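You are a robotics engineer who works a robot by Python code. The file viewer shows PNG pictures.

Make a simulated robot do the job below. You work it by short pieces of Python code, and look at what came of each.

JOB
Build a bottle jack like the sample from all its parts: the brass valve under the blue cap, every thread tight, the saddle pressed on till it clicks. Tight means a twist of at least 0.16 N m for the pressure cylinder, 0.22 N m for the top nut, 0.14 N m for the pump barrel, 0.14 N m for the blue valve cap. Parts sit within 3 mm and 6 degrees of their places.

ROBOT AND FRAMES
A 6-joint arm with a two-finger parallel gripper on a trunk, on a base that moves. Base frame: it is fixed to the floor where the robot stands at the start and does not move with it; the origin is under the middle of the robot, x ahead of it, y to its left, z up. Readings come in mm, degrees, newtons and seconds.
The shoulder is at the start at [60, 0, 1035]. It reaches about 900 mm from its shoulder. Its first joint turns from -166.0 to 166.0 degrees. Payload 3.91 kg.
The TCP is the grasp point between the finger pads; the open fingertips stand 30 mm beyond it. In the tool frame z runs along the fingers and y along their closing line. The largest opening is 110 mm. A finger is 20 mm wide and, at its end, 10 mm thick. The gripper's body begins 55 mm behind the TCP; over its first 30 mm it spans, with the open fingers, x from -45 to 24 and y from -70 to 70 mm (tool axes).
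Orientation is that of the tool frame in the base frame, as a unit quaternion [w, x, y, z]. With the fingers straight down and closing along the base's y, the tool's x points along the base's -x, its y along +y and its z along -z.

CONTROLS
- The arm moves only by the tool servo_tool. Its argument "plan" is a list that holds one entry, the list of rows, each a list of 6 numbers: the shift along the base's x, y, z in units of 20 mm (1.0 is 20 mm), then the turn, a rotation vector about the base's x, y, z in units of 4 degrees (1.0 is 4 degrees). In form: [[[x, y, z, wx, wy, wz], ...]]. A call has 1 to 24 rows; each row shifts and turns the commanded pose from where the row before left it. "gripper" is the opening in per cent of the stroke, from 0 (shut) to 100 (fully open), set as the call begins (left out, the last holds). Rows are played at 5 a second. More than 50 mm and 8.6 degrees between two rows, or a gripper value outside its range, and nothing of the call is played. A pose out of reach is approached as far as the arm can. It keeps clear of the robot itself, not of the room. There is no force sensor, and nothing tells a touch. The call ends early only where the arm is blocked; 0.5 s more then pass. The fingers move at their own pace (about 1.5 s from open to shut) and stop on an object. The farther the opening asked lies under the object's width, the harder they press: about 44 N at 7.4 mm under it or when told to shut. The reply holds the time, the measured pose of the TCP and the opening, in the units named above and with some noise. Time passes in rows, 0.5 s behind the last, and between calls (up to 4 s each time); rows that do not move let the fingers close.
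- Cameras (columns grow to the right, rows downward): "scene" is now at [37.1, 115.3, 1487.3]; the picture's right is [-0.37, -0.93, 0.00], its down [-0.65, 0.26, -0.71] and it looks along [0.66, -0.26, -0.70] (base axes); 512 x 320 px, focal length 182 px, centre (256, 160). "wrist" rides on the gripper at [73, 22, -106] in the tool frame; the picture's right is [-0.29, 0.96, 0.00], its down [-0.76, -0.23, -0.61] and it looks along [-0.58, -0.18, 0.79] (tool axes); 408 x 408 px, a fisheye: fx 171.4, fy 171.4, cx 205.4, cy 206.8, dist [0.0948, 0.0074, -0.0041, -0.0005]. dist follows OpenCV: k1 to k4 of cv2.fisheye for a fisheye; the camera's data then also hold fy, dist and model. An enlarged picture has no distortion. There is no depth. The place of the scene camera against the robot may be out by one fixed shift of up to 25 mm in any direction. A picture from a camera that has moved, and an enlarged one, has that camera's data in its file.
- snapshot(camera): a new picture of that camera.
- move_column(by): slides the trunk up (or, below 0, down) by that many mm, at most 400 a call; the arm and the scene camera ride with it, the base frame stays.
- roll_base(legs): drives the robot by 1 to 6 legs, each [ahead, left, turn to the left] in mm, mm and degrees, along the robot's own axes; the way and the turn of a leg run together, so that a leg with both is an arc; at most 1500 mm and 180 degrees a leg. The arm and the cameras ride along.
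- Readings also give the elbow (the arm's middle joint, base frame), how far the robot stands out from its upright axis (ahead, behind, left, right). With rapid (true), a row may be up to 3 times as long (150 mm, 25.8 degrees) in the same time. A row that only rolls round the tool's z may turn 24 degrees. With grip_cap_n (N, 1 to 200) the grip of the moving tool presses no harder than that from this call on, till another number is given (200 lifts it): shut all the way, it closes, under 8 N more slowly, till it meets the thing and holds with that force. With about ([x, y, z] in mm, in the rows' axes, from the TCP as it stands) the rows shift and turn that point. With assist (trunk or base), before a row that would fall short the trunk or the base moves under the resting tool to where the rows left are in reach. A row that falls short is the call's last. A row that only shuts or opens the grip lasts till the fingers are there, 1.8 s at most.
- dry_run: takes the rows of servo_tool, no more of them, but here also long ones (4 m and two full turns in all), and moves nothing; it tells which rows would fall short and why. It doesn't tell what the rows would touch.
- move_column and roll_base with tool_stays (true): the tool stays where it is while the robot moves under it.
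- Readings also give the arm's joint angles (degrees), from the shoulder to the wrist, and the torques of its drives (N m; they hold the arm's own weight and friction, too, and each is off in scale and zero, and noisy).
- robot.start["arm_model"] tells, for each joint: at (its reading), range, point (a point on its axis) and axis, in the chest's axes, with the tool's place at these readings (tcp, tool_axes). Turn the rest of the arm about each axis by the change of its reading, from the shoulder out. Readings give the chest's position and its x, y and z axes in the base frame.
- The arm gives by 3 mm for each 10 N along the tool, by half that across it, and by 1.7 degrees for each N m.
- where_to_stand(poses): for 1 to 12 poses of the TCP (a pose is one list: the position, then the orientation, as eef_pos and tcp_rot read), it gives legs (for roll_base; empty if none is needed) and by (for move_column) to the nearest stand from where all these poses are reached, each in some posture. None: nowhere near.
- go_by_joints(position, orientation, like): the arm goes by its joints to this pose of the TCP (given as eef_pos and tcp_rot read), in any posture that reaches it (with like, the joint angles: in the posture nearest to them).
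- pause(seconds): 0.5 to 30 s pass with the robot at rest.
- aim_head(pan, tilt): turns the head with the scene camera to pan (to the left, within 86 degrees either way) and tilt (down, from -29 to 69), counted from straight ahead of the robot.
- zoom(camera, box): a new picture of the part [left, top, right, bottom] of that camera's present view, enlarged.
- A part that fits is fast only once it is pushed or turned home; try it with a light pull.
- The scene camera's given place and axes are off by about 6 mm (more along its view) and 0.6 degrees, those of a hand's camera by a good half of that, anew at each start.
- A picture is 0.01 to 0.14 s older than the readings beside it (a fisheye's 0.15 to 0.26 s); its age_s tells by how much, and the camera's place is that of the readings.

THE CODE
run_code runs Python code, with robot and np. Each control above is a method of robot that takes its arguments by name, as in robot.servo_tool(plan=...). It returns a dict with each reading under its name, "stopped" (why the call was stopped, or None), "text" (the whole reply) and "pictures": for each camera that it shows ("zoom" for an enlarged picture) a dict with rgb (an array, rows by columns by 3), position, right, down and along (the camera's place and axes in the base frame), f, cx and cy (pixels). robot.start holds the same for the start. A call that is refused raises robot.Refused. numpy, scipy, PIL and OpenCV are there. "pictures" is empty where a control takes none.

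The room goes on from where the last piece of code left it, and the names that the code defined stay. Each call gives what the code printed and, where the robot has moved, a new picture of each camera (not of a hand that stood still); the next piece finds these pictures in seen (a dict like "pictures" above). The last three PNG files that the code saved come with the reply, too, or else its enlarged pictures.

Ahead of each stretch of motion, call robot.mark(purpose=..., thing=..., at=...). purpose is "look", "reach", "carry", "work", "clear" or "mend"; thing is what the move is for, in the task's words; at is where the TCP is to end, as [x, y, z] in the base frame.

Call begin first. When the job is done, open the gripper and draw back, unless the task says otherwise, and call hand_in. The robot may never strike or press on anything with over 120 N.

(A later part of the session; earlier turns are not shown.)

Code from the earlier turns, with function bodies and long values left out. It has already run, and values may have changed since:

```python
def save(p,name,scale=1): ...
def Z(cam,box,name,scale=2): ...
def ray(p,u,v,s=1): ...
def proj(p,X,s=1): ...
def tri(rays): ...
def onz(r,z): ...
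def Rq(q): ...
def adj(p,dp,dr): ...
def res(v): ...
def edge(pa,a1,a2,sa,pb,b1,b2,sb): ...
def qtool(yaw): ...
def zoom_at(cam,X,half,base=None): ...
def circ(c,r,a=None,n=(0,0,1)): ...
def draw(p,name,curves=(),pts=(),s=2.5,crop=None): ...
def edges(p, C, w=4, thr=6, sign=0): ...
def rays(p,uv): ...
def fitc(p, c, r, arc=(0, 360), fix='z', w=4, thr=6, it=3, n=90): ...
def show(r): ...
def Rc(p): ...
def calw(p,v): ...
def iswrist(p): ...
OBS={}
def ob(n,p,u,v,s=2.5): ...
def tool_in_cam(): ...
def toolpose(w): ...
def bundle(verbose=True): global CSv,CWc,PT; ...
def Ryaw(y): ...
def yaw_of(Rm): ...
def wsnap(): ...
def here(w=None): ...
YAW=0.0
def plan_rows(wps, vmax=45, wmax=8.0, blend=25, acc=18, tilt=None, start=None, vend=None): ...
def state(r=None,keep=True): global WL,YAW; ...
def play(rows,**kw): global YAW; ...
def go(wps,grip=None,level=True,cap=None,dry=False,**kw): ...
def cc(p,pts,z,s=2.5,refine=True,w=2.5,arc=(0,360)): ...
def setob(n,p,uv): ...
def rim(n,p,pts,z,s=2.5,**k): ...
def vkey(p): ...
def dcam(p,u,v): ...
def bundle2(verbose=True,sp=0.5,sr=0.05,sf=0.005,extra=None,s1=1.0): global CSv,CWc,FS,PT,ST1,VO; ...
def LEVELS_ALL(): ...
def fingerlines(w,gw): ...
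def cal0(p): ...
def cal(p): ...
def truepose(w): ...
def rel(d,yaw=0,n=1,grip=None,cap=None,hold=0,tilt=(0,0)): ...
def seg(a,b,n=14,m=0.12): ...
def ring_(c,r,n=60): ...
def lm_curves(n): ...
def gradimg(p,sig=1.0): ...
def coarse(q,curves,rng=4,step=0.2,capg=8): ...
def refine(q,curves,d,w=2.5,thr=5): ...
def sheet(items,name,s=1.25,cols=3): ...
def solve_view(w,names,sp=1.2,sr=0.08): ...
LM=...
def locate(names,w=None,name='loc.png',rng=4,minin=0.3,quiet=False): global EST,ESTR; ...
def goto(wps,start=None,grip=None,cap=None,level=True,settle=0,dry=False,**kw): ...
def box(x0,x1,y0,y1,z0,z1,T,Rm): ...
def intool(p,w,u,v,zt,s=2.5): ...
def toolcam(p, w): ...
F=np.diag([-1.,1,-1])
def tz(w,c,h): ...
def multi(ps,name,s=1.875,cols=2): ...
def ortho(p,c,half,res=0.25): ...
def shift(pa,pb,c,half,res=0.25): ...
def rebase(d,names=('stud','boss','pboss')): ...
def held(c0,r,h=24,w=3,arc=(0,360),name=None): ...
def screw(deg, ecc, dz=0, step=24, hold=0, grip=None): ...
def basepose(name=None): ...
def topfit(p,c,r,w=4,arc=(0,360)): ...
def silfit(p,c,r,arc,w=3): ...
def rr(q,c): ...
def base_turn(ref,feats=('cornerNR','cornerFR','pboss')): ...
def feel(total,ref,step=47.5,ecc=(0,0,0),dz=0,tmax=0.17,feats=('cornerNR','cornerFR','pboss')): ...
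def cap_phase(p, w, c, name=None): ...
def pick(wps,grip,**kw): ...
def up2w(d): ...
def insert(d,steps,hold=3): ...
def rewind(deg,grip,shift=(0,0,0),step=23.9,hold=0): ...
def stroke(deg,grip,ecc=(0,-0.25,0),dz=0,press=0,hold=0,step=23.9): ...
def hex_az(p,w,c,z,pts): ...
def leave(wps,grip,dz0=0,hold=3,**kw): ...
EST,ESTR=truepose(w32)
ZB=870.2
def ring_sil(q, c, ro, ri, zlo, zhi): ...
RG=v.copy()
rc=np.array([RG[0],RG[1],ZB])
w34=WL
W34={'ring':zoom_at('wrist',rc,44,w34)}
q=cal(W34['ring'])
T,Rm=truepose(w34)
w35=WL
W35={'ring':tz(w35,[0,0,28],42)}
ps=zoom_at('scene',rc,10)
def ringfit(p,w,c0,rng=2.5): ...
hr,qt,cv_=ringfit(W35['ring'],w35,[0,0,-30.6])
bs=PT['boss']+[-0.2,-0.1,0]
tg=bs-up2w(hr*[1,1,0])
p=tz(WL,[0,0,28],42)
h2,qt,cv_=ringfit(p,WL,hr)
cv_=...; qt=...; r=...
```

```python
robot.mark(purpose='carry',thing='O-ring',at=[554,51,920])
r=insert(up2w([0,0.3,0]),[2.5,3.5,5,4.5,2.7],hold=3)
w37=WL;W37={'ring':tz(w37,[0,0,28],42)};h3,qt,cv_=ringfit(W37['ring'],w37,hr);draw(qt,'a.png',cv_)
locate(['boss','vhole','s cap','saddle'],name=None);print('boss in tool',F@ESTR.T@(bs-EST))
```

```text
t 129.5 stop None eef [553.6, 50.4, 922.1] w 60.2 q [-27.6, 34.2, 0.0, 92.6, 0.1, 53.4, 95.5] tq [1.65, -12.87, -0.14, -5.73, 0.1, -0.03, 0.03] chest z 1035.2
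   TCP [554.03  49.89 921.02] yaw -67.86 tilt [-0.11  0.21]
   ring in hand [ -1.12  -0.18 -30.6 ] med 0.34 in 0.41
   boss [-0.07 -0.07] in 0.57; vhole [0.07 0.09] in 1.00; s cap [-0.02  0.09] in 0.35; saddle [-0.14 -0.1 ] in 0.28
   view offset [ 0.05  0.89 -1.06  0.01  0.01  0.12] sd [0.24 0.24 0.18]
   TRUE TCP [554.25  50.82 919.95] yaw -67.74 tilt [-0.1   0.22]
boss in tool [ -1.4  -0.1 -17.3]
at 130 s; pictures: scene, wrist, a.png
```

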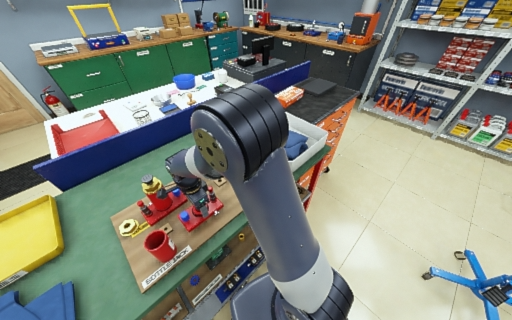

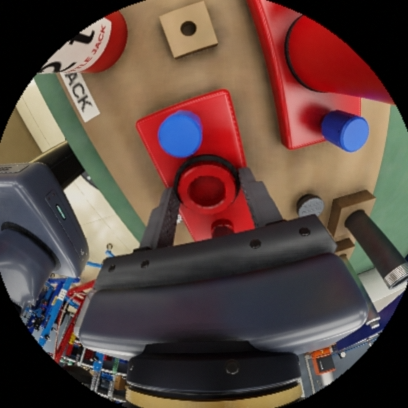

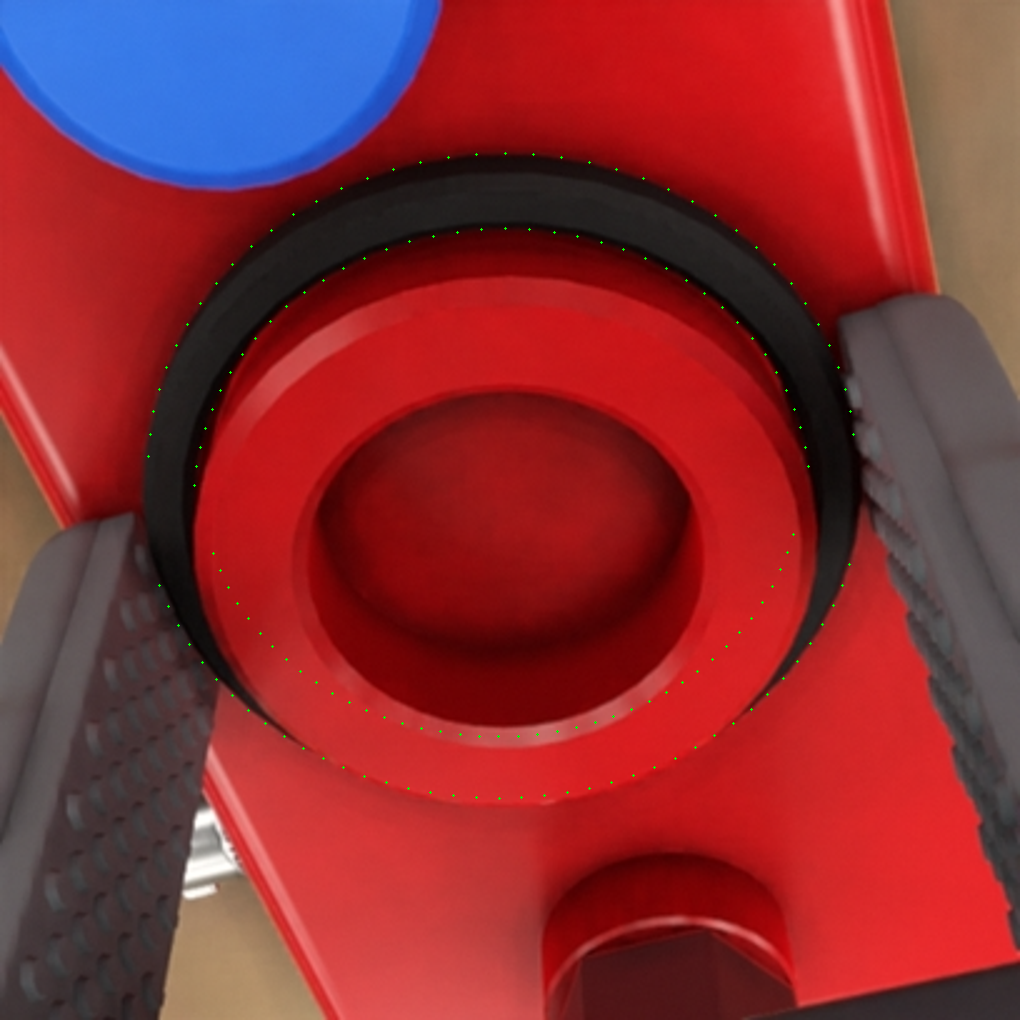

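```python
import inspect
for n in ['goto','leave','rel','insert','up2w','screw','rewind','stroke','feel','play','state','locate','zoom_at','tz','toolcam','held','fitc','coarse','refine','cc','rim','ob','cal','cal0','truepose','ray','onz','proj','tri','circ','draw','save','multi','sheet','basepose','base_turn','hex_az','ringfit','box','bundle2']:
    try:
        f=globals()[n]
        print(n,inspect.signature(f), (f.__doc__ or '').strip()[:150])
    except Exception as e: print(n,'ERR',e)
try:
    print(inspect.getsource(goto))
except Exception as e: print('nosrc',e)
print(EST,YAW)
print({k:np.round(v,1).tolist() for k,v in PT.items()})
print(LM)
save(seen['scene'],'a.png',2.5); save(seen['wrist'],'b.png',2.5)
```

```text
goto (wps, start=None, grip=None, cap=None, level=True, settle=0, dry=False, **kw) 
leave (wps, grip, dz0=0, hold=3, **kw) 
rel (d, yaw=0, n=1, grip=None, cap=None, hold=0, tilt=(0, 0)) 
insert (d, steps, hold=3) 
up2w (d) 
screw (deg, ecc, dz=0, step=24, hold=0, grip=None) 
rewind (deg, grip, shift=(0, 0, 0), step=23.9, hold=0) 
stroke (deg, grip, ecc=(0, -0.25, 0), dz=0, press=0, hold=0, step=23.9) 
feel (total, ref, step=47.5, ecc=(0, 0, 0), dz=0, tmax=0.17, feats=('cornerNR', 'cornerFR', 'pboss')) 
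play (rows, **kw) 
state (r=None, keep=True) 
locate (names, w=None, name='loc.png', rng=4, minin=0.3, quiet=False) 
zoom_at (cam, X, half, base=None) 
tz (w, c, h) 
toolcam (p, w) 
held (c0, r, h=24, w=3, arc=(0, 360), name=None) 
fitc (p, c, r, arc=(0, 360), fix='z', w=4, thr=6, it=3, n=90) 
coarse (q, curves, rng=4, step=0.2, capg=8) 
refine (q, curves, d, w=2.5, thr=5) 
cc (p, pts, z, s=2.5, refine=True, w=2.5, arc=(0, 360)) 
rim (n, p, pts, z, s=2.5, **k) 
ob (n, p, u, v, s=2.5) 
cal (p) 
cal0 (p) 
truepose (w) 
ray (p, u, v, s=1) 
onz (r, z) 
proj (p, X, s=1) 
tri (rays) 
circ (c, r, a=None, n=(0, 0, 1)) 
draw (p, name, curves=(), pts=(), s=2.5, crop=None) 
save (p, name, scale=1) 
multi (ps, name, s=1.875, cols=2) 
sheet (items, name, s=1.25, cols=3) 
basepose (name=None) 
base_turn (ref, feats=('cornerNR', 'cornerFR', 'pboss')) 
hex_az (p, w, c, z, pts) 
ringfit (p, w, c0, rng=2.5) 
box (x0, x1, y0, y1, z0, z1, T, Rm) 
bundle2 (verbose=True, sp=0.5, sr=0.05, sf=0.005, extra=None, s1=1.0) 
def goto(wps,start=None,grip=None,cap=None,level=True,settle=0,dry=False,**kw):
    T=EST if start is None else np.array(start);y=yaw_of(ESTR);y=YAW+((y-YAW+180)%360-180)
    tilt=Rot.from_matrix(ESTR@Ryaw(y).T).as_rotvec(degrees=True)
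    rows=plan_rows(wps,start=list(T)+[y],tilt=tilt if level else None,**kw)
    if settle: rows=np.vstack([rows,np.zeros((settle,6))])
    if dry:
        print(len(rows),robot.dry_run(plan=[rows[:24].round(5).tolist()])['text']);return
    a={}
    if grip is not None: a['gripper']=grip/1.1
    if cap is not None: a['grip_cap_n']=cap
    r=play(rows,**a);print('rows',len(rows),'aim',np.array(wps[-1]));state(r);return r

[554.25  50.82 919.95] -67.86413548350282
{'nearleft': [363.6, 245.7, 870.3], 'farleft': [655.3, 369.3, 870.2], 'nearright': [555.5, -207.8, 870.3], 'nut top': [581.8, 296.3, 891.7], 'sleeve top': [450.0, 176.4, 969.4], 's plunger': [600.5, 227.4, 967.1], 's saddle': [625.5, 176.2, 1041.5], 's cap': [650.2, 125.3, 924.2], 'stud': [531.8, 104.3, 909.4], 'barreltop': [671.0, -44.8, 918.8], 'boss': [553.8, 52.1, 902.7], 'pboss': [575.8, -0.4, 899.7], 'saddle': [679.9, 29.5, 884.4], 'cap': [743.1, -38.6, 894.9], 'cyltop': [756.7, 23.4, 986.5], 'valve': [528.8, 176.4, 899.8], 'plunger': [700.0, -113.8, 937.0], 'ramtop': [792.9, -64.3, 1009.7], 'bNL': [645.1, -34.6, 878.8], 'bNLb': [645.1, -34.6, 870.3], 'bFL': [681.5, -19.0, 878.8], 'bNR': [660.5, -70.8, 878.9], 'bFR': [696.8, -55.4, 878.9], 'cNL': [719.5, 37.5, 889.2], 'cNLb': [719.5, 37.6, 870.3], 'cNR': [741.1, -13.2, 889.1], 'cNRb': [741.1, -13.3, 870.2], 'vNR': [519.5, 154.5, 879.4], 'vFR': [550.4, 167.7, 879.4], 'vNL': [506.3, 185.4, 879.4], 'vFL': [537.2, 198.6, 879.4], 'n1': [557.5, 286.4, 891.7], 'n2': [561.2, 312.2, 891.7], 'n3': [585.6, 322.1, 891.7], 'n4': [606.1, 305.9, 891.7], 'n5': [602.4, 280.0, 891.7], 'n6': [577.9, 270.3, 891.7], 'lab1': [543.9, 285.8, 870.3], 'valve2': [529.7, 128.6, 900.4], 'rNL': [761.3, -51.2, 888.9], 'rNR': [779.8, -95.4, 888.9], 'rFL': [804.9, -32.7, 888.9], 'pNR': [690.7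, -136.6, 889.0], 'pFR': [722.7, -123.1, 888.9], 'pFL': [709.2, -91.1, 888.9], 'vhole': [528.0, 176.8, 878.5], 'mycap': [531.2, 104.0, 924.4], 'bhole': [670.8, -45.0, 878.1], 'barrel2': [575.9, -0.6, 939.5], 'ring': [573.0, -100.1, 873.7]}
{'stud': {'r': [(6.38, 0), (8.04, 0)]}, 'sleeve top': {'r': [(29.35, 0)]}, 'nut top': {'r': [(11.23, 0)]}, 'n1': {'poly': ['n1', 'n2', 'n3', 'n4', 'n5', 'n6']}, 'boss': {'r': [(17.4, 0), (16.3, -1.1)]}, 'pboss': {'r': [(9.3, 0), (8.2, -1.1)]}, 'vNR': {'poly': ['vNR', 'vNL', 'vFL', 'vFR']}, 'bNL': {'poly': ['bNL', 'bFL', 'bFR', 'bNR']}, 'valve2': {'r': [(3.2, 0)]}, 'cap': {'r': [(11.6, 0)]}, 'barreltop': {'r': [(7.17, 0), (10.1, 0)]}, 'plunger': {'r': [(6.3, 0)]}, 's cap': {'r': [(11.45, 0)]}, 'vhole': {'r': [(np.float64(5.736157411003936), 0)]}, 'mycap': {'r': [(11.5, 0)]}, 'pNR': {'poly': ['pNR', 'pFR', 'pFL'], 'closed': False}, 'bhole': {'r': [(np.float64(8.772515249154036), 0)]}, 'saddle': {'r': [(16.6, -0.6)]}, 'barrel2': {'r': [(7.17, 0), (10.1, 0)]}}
at 130 s; pictures: a.png, b.png
```

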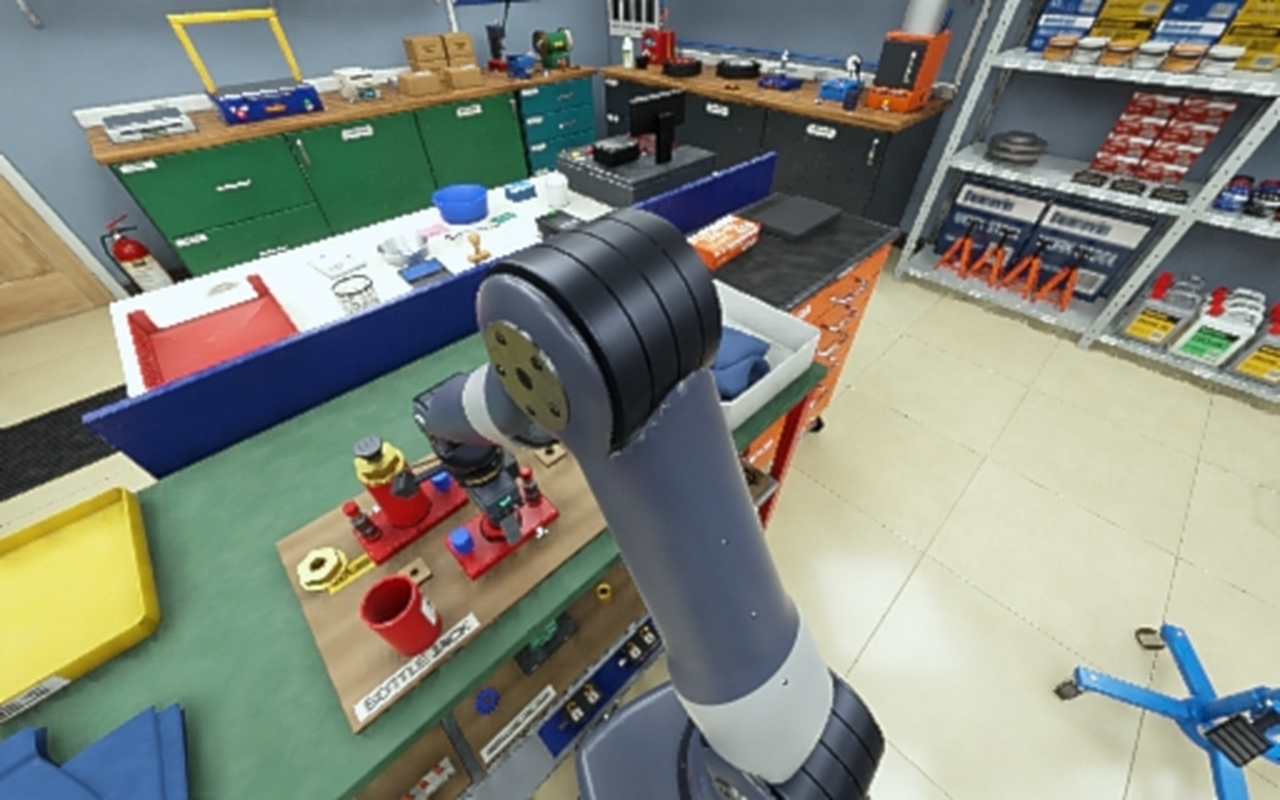

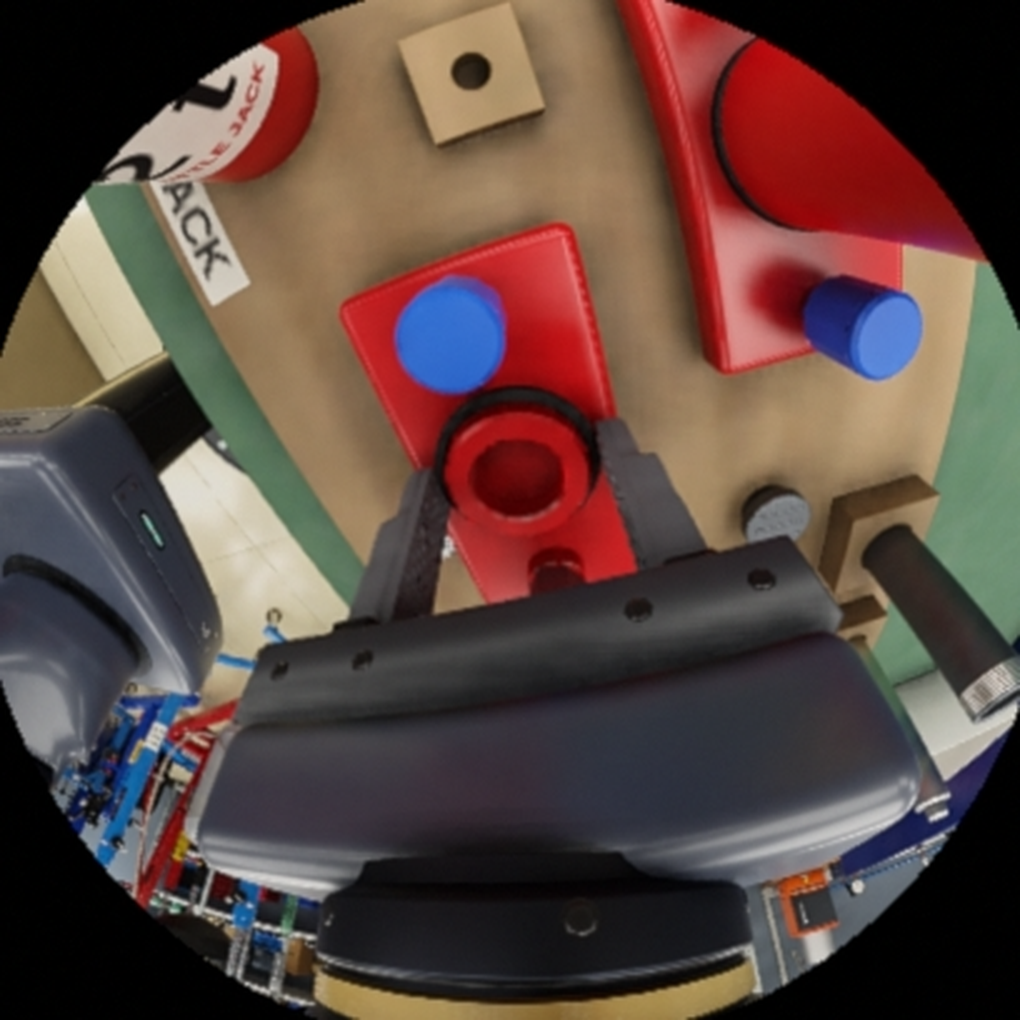

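```python
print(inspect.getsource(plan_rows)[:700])
robot.mark(purpose='clear',thing='O-ring',at=[554.2,50.8,1010])
rows=plan_rows([(554.25,50.8,1025,-67.8),(756.7,23.4,1034,45)],start=list(EST)+[YAW],blend=25)
print(len(rows));print(np.round(np.cumsum(rows[:,:3]*20,0)+EST,1), np.round(np.cumsum(rows[:,5]*4)+YAW))
```

```text
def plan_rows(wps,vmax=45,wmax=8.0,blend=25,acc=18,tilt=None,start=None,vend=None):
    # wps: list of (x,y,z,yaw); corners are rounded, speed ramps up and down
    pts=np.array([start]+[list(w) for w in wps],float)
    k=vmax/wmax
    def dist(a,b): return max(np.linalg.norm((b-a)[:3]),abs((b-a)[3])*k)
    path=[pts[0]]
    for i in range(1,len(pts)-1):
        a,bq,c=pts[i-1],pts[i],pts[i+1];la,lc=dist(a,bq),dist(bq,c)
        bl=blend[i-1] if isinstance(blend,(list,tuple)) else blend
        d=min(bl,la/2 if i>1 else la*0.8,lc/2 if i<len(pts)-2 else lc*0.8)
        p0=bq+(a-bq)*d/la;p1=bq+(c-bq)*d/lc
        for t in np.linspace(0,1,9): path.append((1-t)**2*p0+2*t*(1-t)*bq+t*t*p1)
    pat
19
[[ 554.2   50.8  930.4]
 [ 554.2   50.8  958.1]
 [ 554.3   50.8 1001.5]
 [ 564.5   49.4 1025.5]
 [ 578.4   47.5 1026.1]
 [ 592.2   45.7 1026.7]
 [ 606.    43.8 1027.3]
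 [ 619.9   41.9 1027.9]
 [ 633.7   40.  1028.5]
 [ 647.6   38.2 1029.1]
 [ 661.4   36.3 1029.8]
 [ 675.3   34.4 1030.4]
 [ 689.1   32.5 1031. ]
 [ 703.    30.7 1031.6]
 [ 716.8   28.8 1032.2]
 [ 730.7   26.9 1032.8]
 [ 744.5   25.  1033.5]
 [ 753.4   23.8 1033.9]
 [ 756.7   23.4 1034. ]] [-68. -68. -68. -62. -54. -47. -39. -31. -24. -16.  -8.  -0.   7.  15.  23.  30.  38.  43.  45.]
at 130 s; pictures: none, as the robot has not moved
```

```python
robot.mark(purpose='clear',thing='O-ring',at=[554.2,50.8,1000])
rows=plan_rows([(554.25,50.8,1025,-67.8),(756.7,23.4,1034,45)],start=list(EST)+[YAW],blend=25,wmax=8.4)
rows=np.vstack([np.zeros((1,6)),rows,np.zeros((3,6))])
robot.mark(purpose='reach',thing='pressure cylinder',at=[756.7,23.4,1034])
r=play(rows,gripper=68/1.1);state(r)
locate(['saddle','boss','s cap','mycap'])
p=zoom_at('wrist',PT['cyltop'],26,WL);save(p,'a.png',2)
p2=zoom_at('scene',[554,52,895],40);save(p2,'b.png',2.5)
```

```text
t 134.3 stop None eef [757.5, 22.0, 1036.4] w 68.3 q [-16.4, 53.0, 0.0, 38.1, -0.3, 88.7, -28.6] tq [1.42, -20.37, 0.02, -7.65, 0.1, -0.02, 0.06] chest z 1034.4
   TCP [ 757.88   24.02 1035.4 ] yaw 45.06 tilt [-0.29 -0.15]
   saddle [-0.34 -0.13] in 0.87; boss [ 0.66 -0.77] in 0.65; s cap [0.19 0.17] in 0.50; mycap [0.36 0.5 ] in 0.42
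   view offset [-0.24 -1.26 -1.94 -0.02 -0.02  0.13] sd [0.52 0.42 0.57]
   TRUE TCP [ 757.57   22.89 1033.47] yaw 45.19 tilt [-0.31 -0.17]
at 134 s; pictures: scene, wrist, loc.png, a.png, b.png
```

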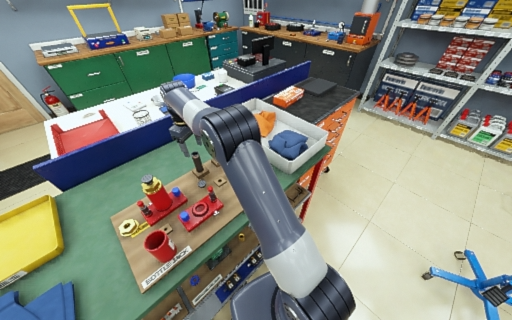

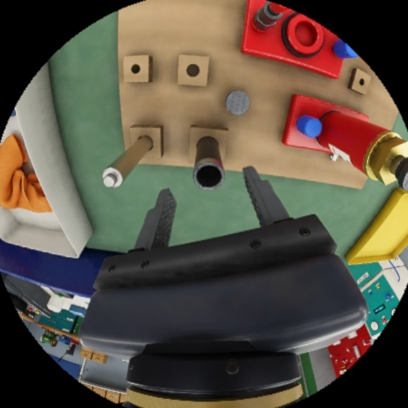

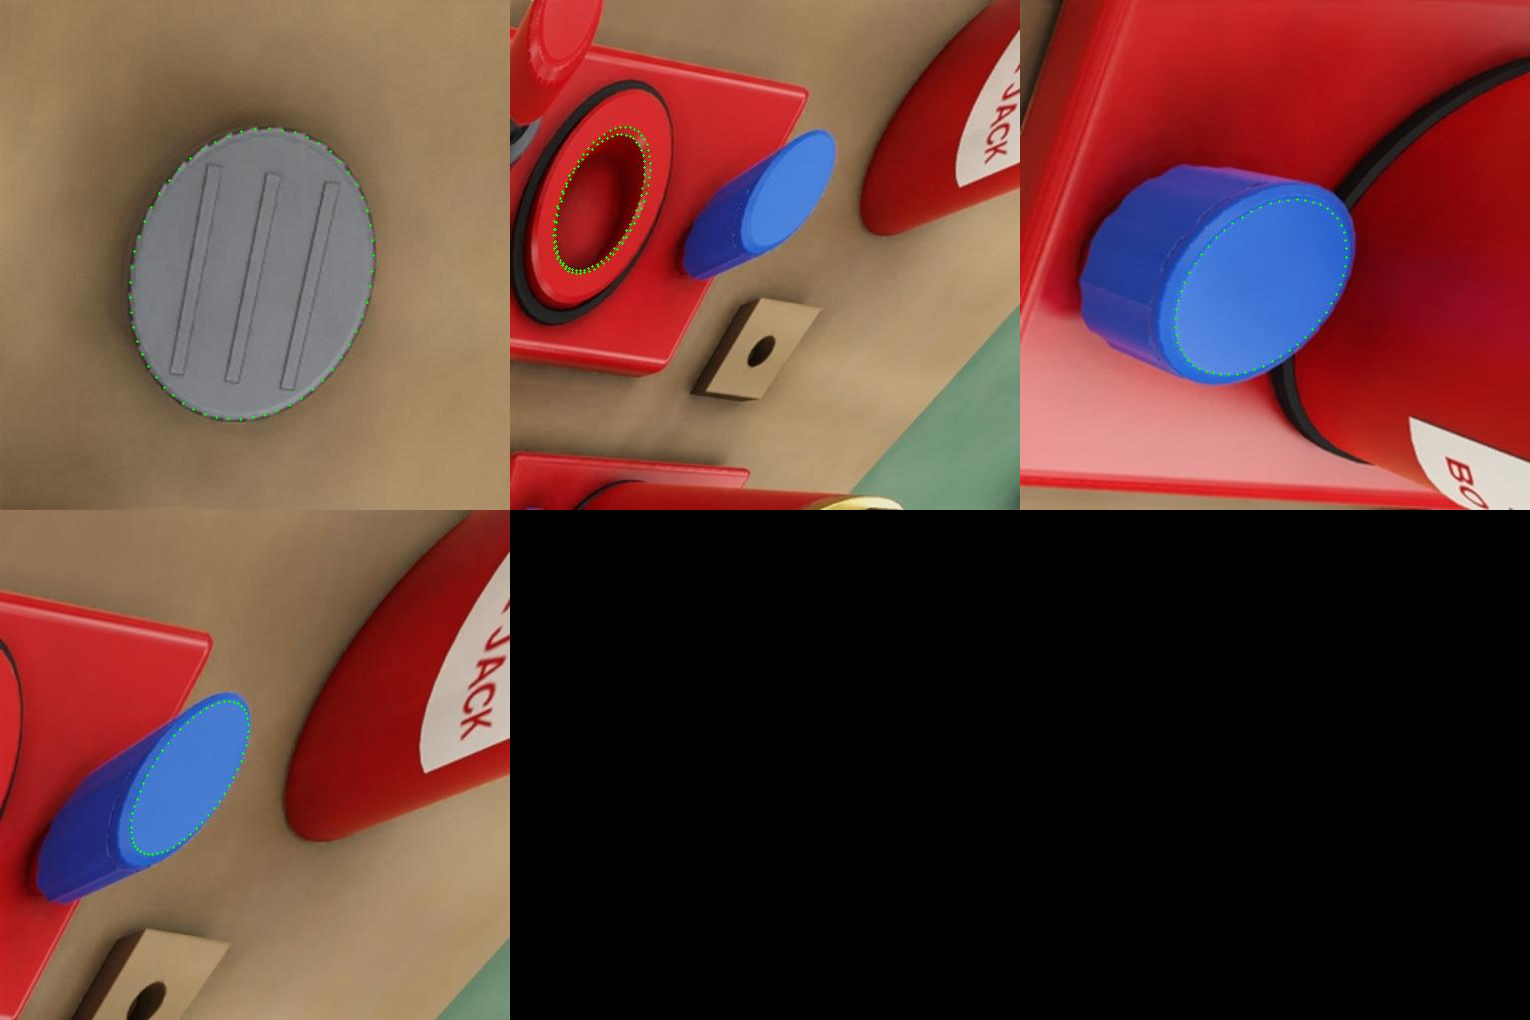

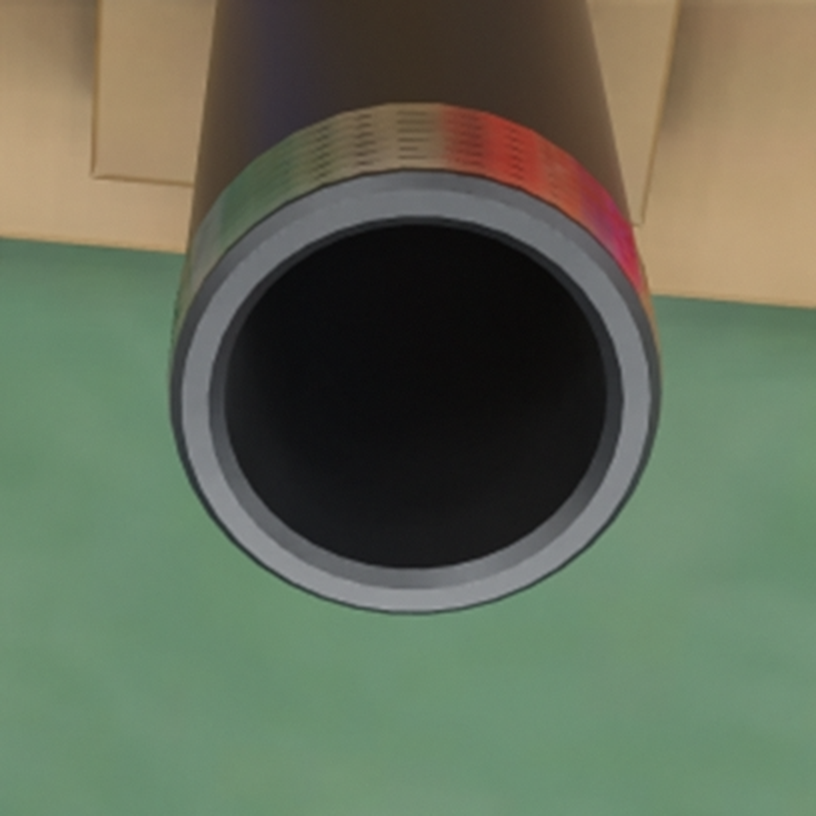

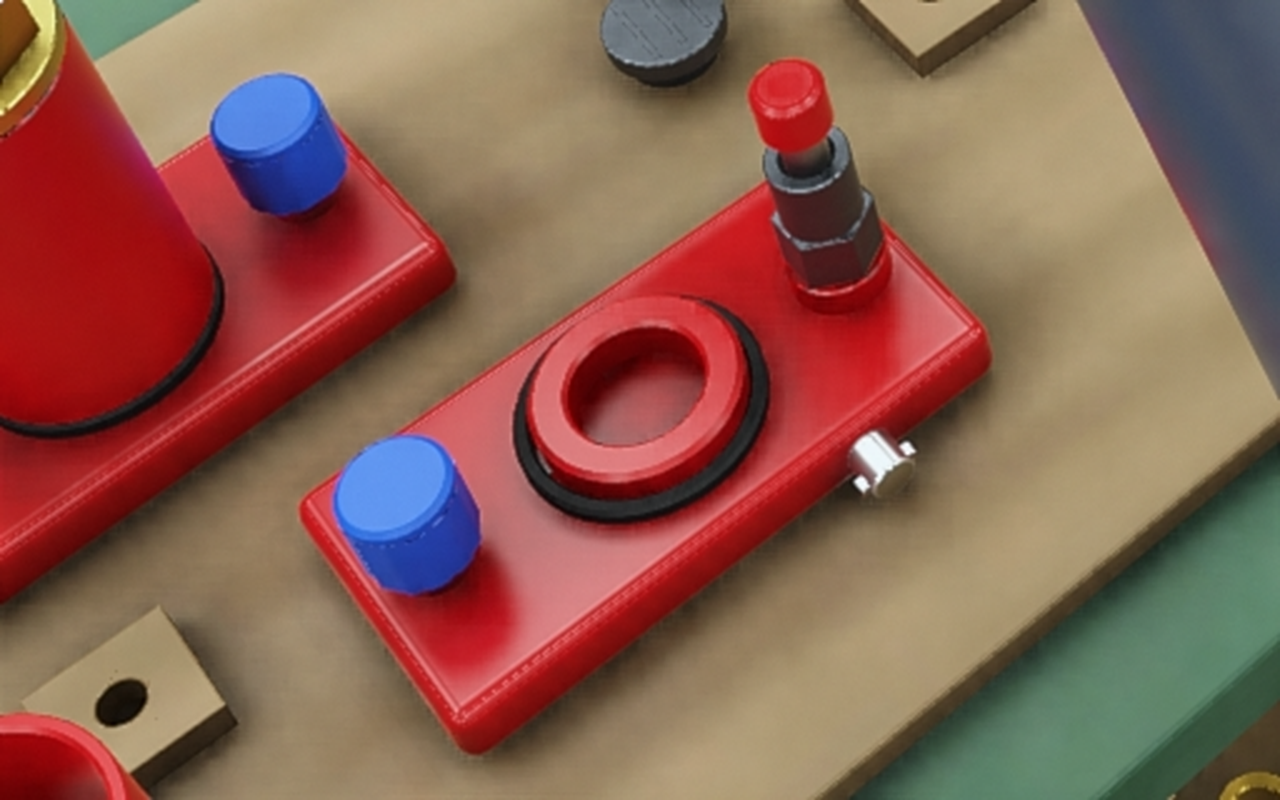

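```python
q=cal(p)
for r0,dz in[(13.4,0),(15.1,0),(12.3,-1.0)]:
    c,r_,e,m=fitc(q,PT['cyltop']+[0,0,dz],r0,fix='z',w=5);print(r0,c,r_,m)
c13,r13,e,m=fitc(q,PT['cyltop'],13.4,fix='z',w=5)
draw(q,'a.png',[circ(c13,r13),circ(c13-[0,0,1],16),circ(c13-[0,0,97.5],16),circ(c13-[0,0,11],16)],s=2)
pr=zoom_at('wrist',PT['ramtop']-[0,0,4],20,WL);qr=cal(pr);draw(qr,'b.png',[circ(PT['ramtop'],4.5),circ(PT['ramtop']-[0,0,8],10)],s=2)
ps=zoom_at('wrist',[626.5,177,950],75,WL);qs=cal(ps)
cs=np.array([625.5,176.2,0.])
draw(qs,'c.png',[circ(cs+[0,0,894],30),circ(cs+[0,0,995],30)]+[np.array([cs+[30*np.cos(np.radians(a)),30*np.sin(np.radians(a)),z] for z in np.linspace(900,990,30)]) for a in(22.8,-7.2,-37.2,-67.2)],s=2.5)
SAMPLEVIEW=(ps,WL)
```

```text
13.4 [756.07  23.72 986.45] 13.424729890941947 0.012145099501450929
15.1 [756.05  23.71 986.45] 15.133779891358001 0.019642658887791598
12.3 [756.06  23.72 985.45] 12.422917780301626 0.010307185252278472
at 134 s; pictures: a.png, b.png, c.png
```

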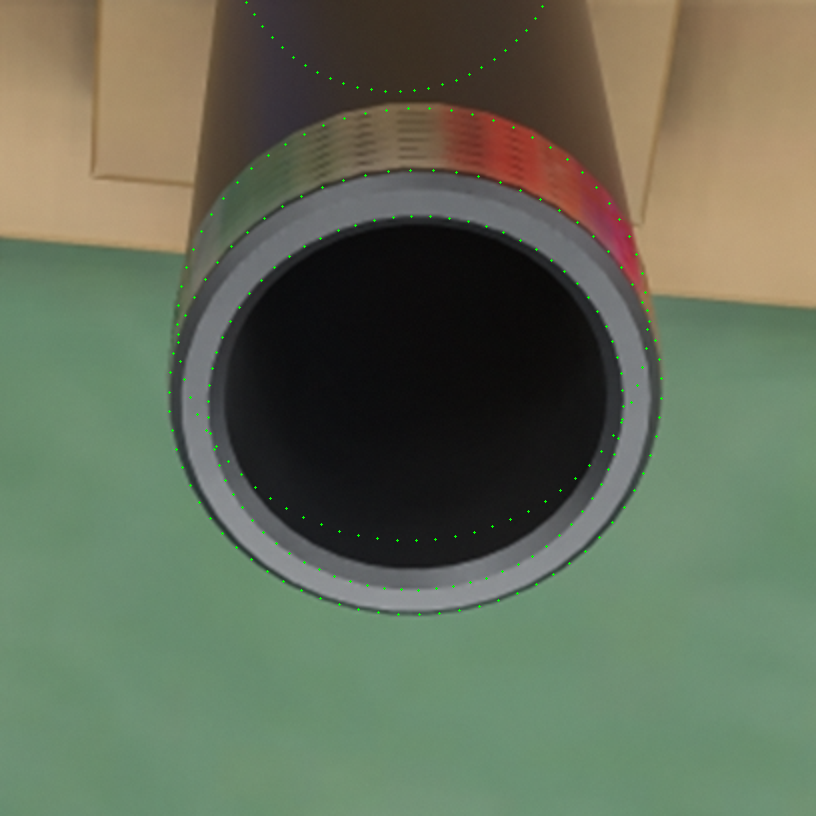

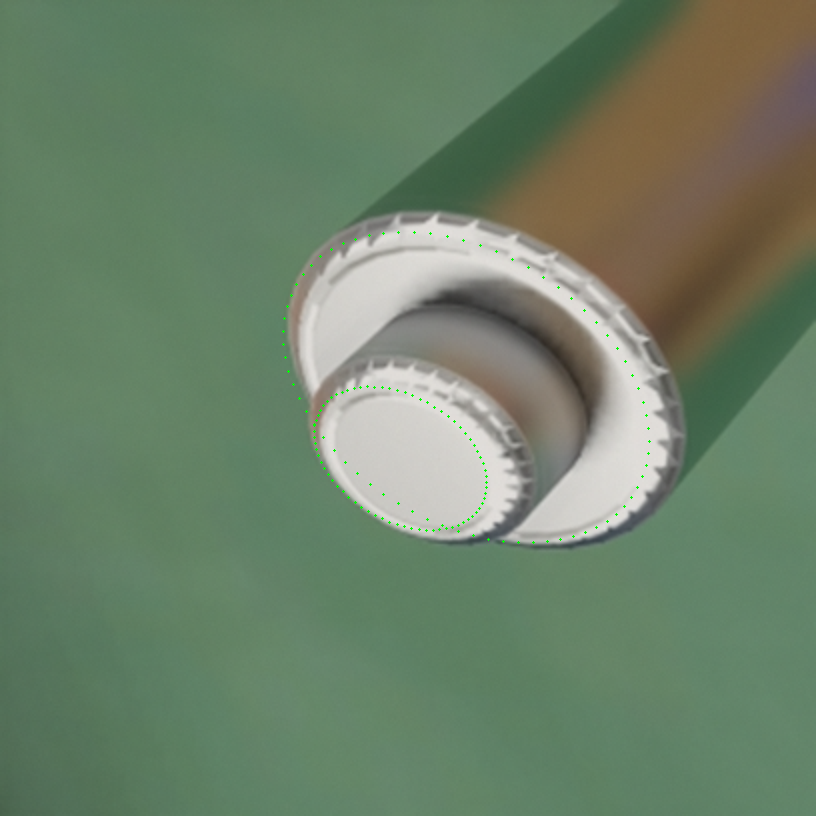

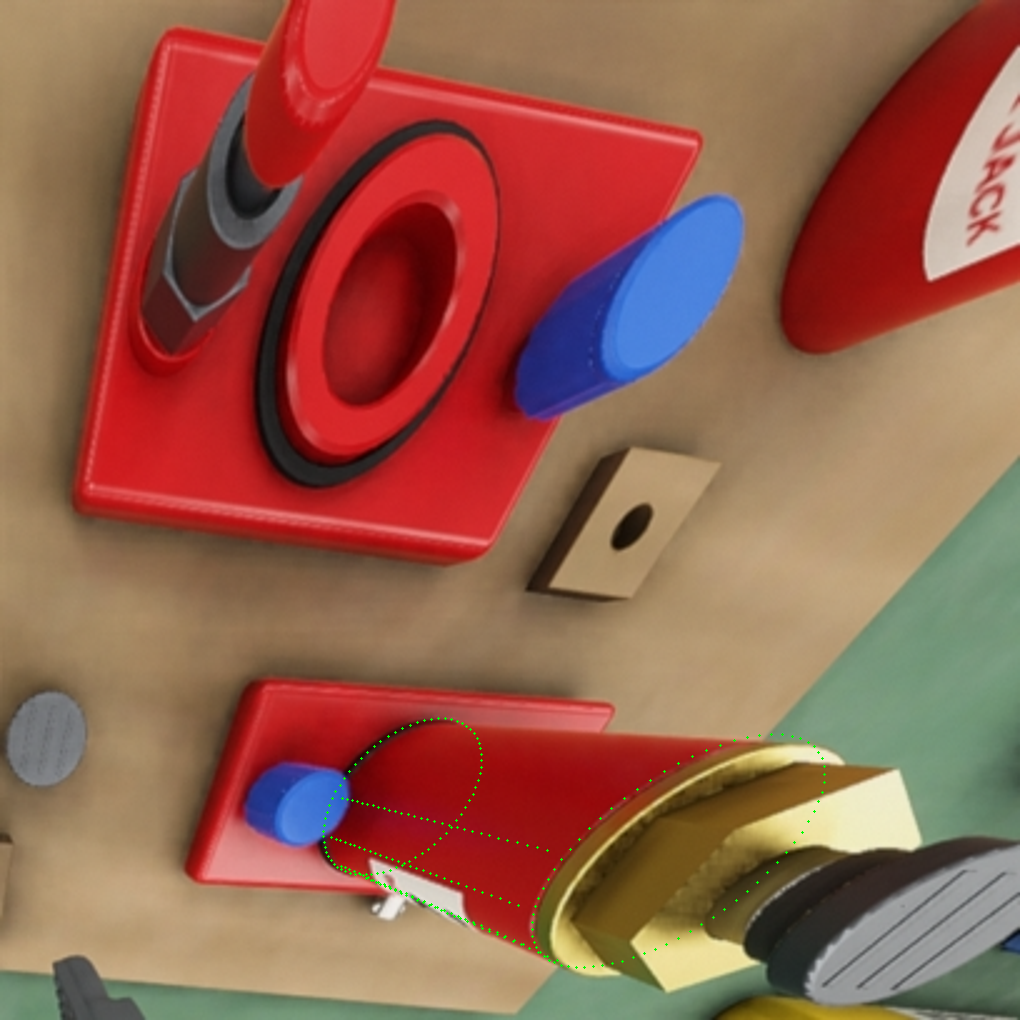

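```python
PT['cyltop']=np.array([756.06,23.72,986.45]);OBS['cyltop']=[];LM['cyltop']=dict(r=[(13.42,0),(15.13,0)])
cr,rr,e,m=fitc(qr,PT['ramtop']+[-0.3,0.5,0],4.0,fix='z',w=4);print('ram top',cr,rr,m);RAMV=[(pr,WL,cr.copy(),rr)]
tgt=PT['cyltop']+up2w([0,0.3,0]);tgt[2]=961
robot.mark(purpose='reach',thing='pressure cylinder',at=tgt.round(1).tolist())
r=goto([(tgt[0],tgt[1],tgt[2],YAW)],grip=44,level=True,settle=3,vmax=30,vend=8)
c,p=held([0,-0.3,25.5],13.42,name='a.png')
locate(['saddle','cyltop'],name='loc.png')
```

```text
ram top [ 792.84  -63.68 1009.66] 4.0942777297428075 0.04887264458562157
rows 8 aim [755.85  23.93 961.    45.06]
t 136.0 stop None eef [753.9, 23.8, 962.8] w 44.2 q [-16.4, 55.4, 0.0, 46.2, 0.4, 78.4, -28.6] tq [1.62, -20.66, 0.05, -7.74, 0.12, 0.07, 0.01] chest z 1034.4
   TCP [754.29  25.07 961.82] yaw 45.07 tilt [0.27 0.21]
   held [ 1.18 -1.63 25.5 ] med 0.05
   saddle [-0.02  0.06] in 0.63; cyltop [ 0. -0.] in 0.56
   view offset [ 0.01 -0.73 -1.23 -0.03 -0.01  0.01] sd [0.29 0.24 0.25]
   TRUE TCP [754.31  24.29 960.58] yaw 45.08 tilt [0.24 0.2 ]
at 136 s; pictures: scene, wrist, a.png, loc.png
```

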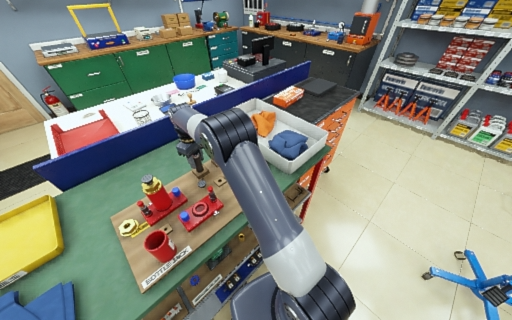

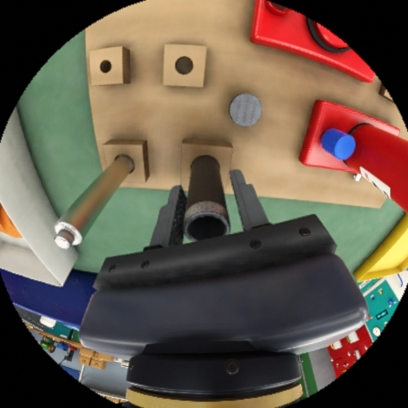

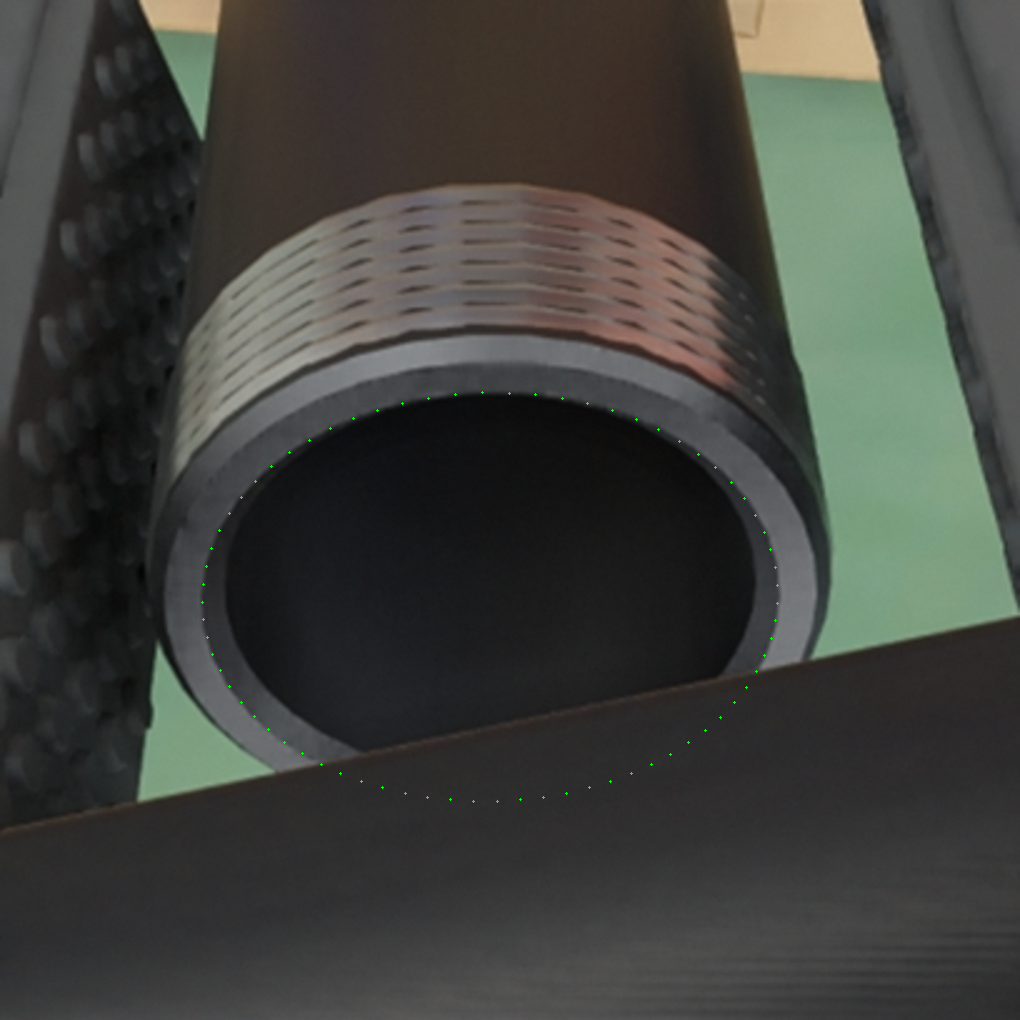

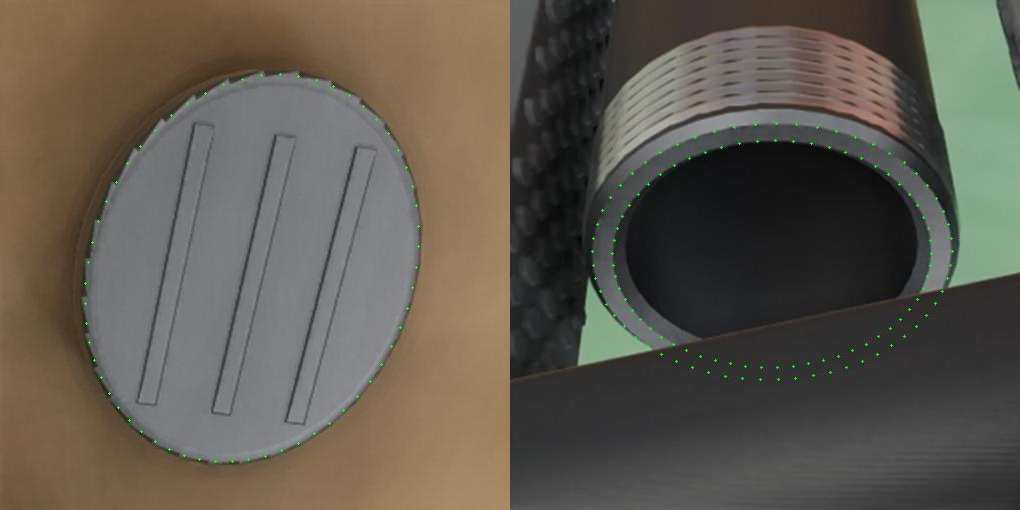

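```python
print(up2w([0.9,-1.33,0]))
d=up2w([0.8,-1.2,0])
rows=np.zeros((4,6));rows[0,:3]=d/20
r=play(rows,gripper=26.5/1.1);state(r)
c,p=held([0,-0.3,25.9],13.42,name='a.png',arc=(50,310))
locate(['saddle','s cap'],name=None)
pb=zoom_at('wrist',[756,23.7,905],40,WL);qb=cal(pb);cw=EST+up2w(c)
draw(qb,'b.png',[circ([cw[0],cw[1],z],16) for z in(889,)],s=2)
```

```text
[ 1.58 -0.3   0.  ]
t 137.1 stop None eef [755.5, 24.2, 962.5] w 31.6 q [-16.5, 55.7, 0.0, 45.7, 0.1, 78.7, -28.5] tq [1.4, -20.53, -0.05, -7.45, 0.3, 0.15, -0.03] chest z 1034.4
   TCP [757.01  24.67 961.96] yaw 44.97 tilt [0.01 0.13]
   held [ 0.05 -0.04 25.9 ] med 0.04
   saddle [-0.1  -0.02] in 0.58; s cap [0.37 0.13] in 0.38
   view offset [-1.52 -0.7  -0.67 -0.01 -0.01  0.11] sd [0.36 0.31 0.4 ]
   TRUE TCP [755.43  24.09 961.29] yaw 45.07 tilt [0.   0.12]
at 137 s; pictures: scene, wrist, a.png, b.png
```

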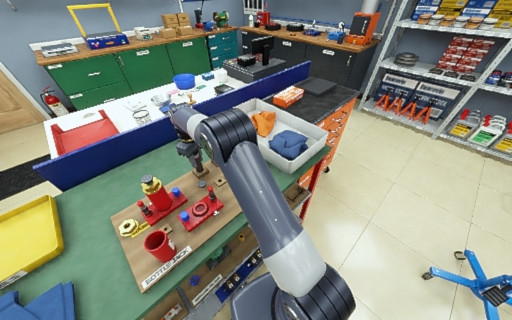

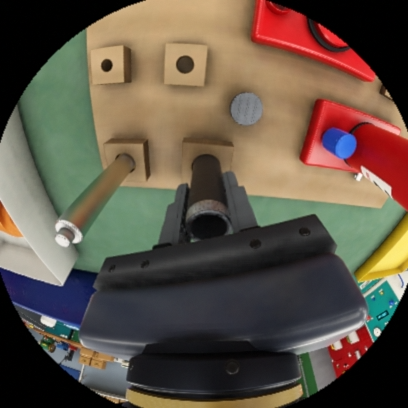

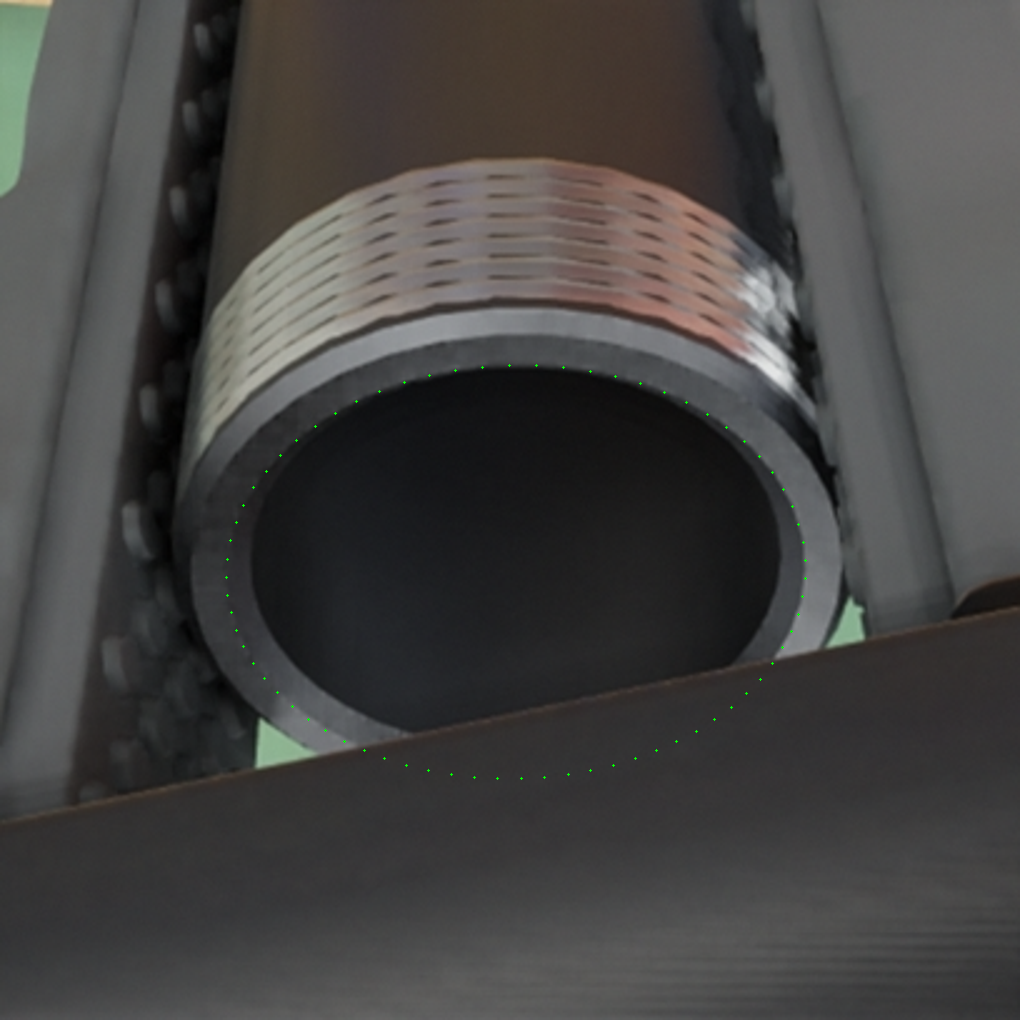

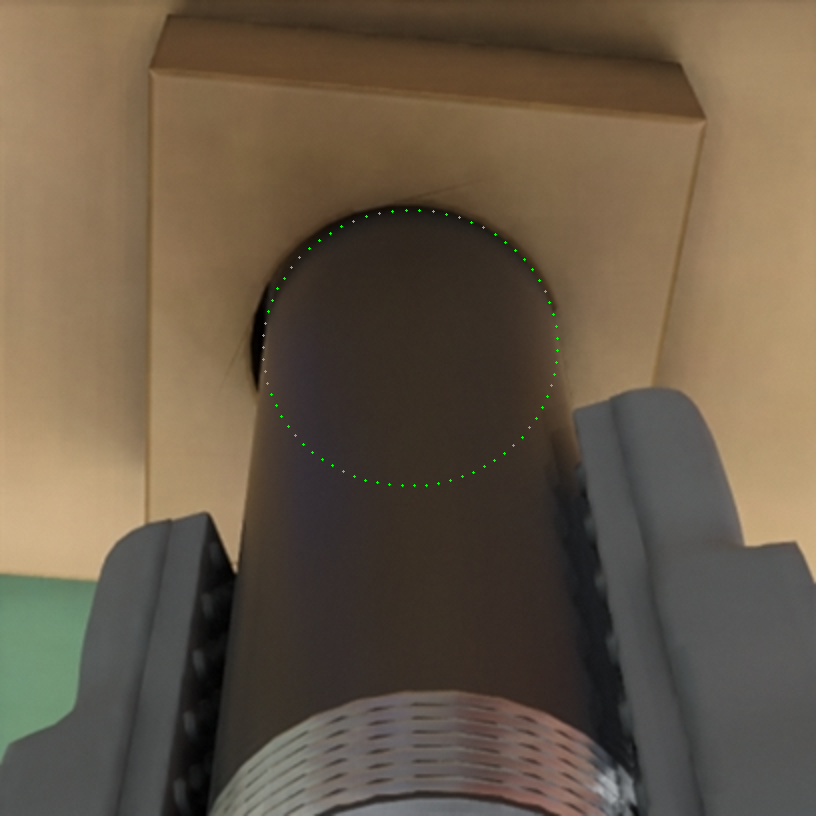

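```python
robot.mark(purpose='carry',thing='pressure cylinder',at=[553.7,52,1000])
x,y,z=EST
r=goto([(x,y,1022,45),(560,51,1018,170),(553.7,52,1001,178)],level=False,settle=3,blend=[22,14],acc=12,vend=8,wmax=8.4)
locate(['saddle','s cap','mycap','barrel2','boss'],name='loc.png')
c,p=held([0,-0.2,25.7],13.42,arc=(50,310))
pb=zoom_at('wrist',[553.7,52,908],32,WL);qb=cal(pb);cw=EST+up2w([c[0],c[1],-90.5])
draw(qb,'b.png',[circ(cw,16),circ(PT['boss'],17.4)],s=2.5)
```

```text
rows 25 aim [ 553.7   52.  1001.   178. ]
t 142.3 stop None eef [554.1, 50.2, 1002.6] w 31.3 q [-27.8, 26.9, 0.0, 87.3, -0.3, 66.2, -149.6] tq [1.63, -13.77, -0.07, -8.0, 0.09, 0.05, 0.04] chest z 1034.4
   TCP [ 552.96   52.23 1002.6 ] yaw 177.56 tilt [-0.41  0.3 ]
   saddle [-0.49  0.04] in 0.67; s cap [0.13 0.5 ] in 0.52; mycap [0.11 1.1 ] in 0.40; barrel2 [-0.36  0.27] in 0.26; boss [ 0.06 -0.11] in 0.48
   view offset [ 1.81 -0.46 -2.11 -0.01 -0.04  0.04] sd [0.38 0.35 0.41]
   TRUE TCP [ 554.83   51.69 1000.43] yaw 177.61 tilt [-0.42  0.26]
   held [-1.83 -0.91 25.7 ] med 0.08
at 142 s; pictures: scene, wrist, loc.png, b.png
```

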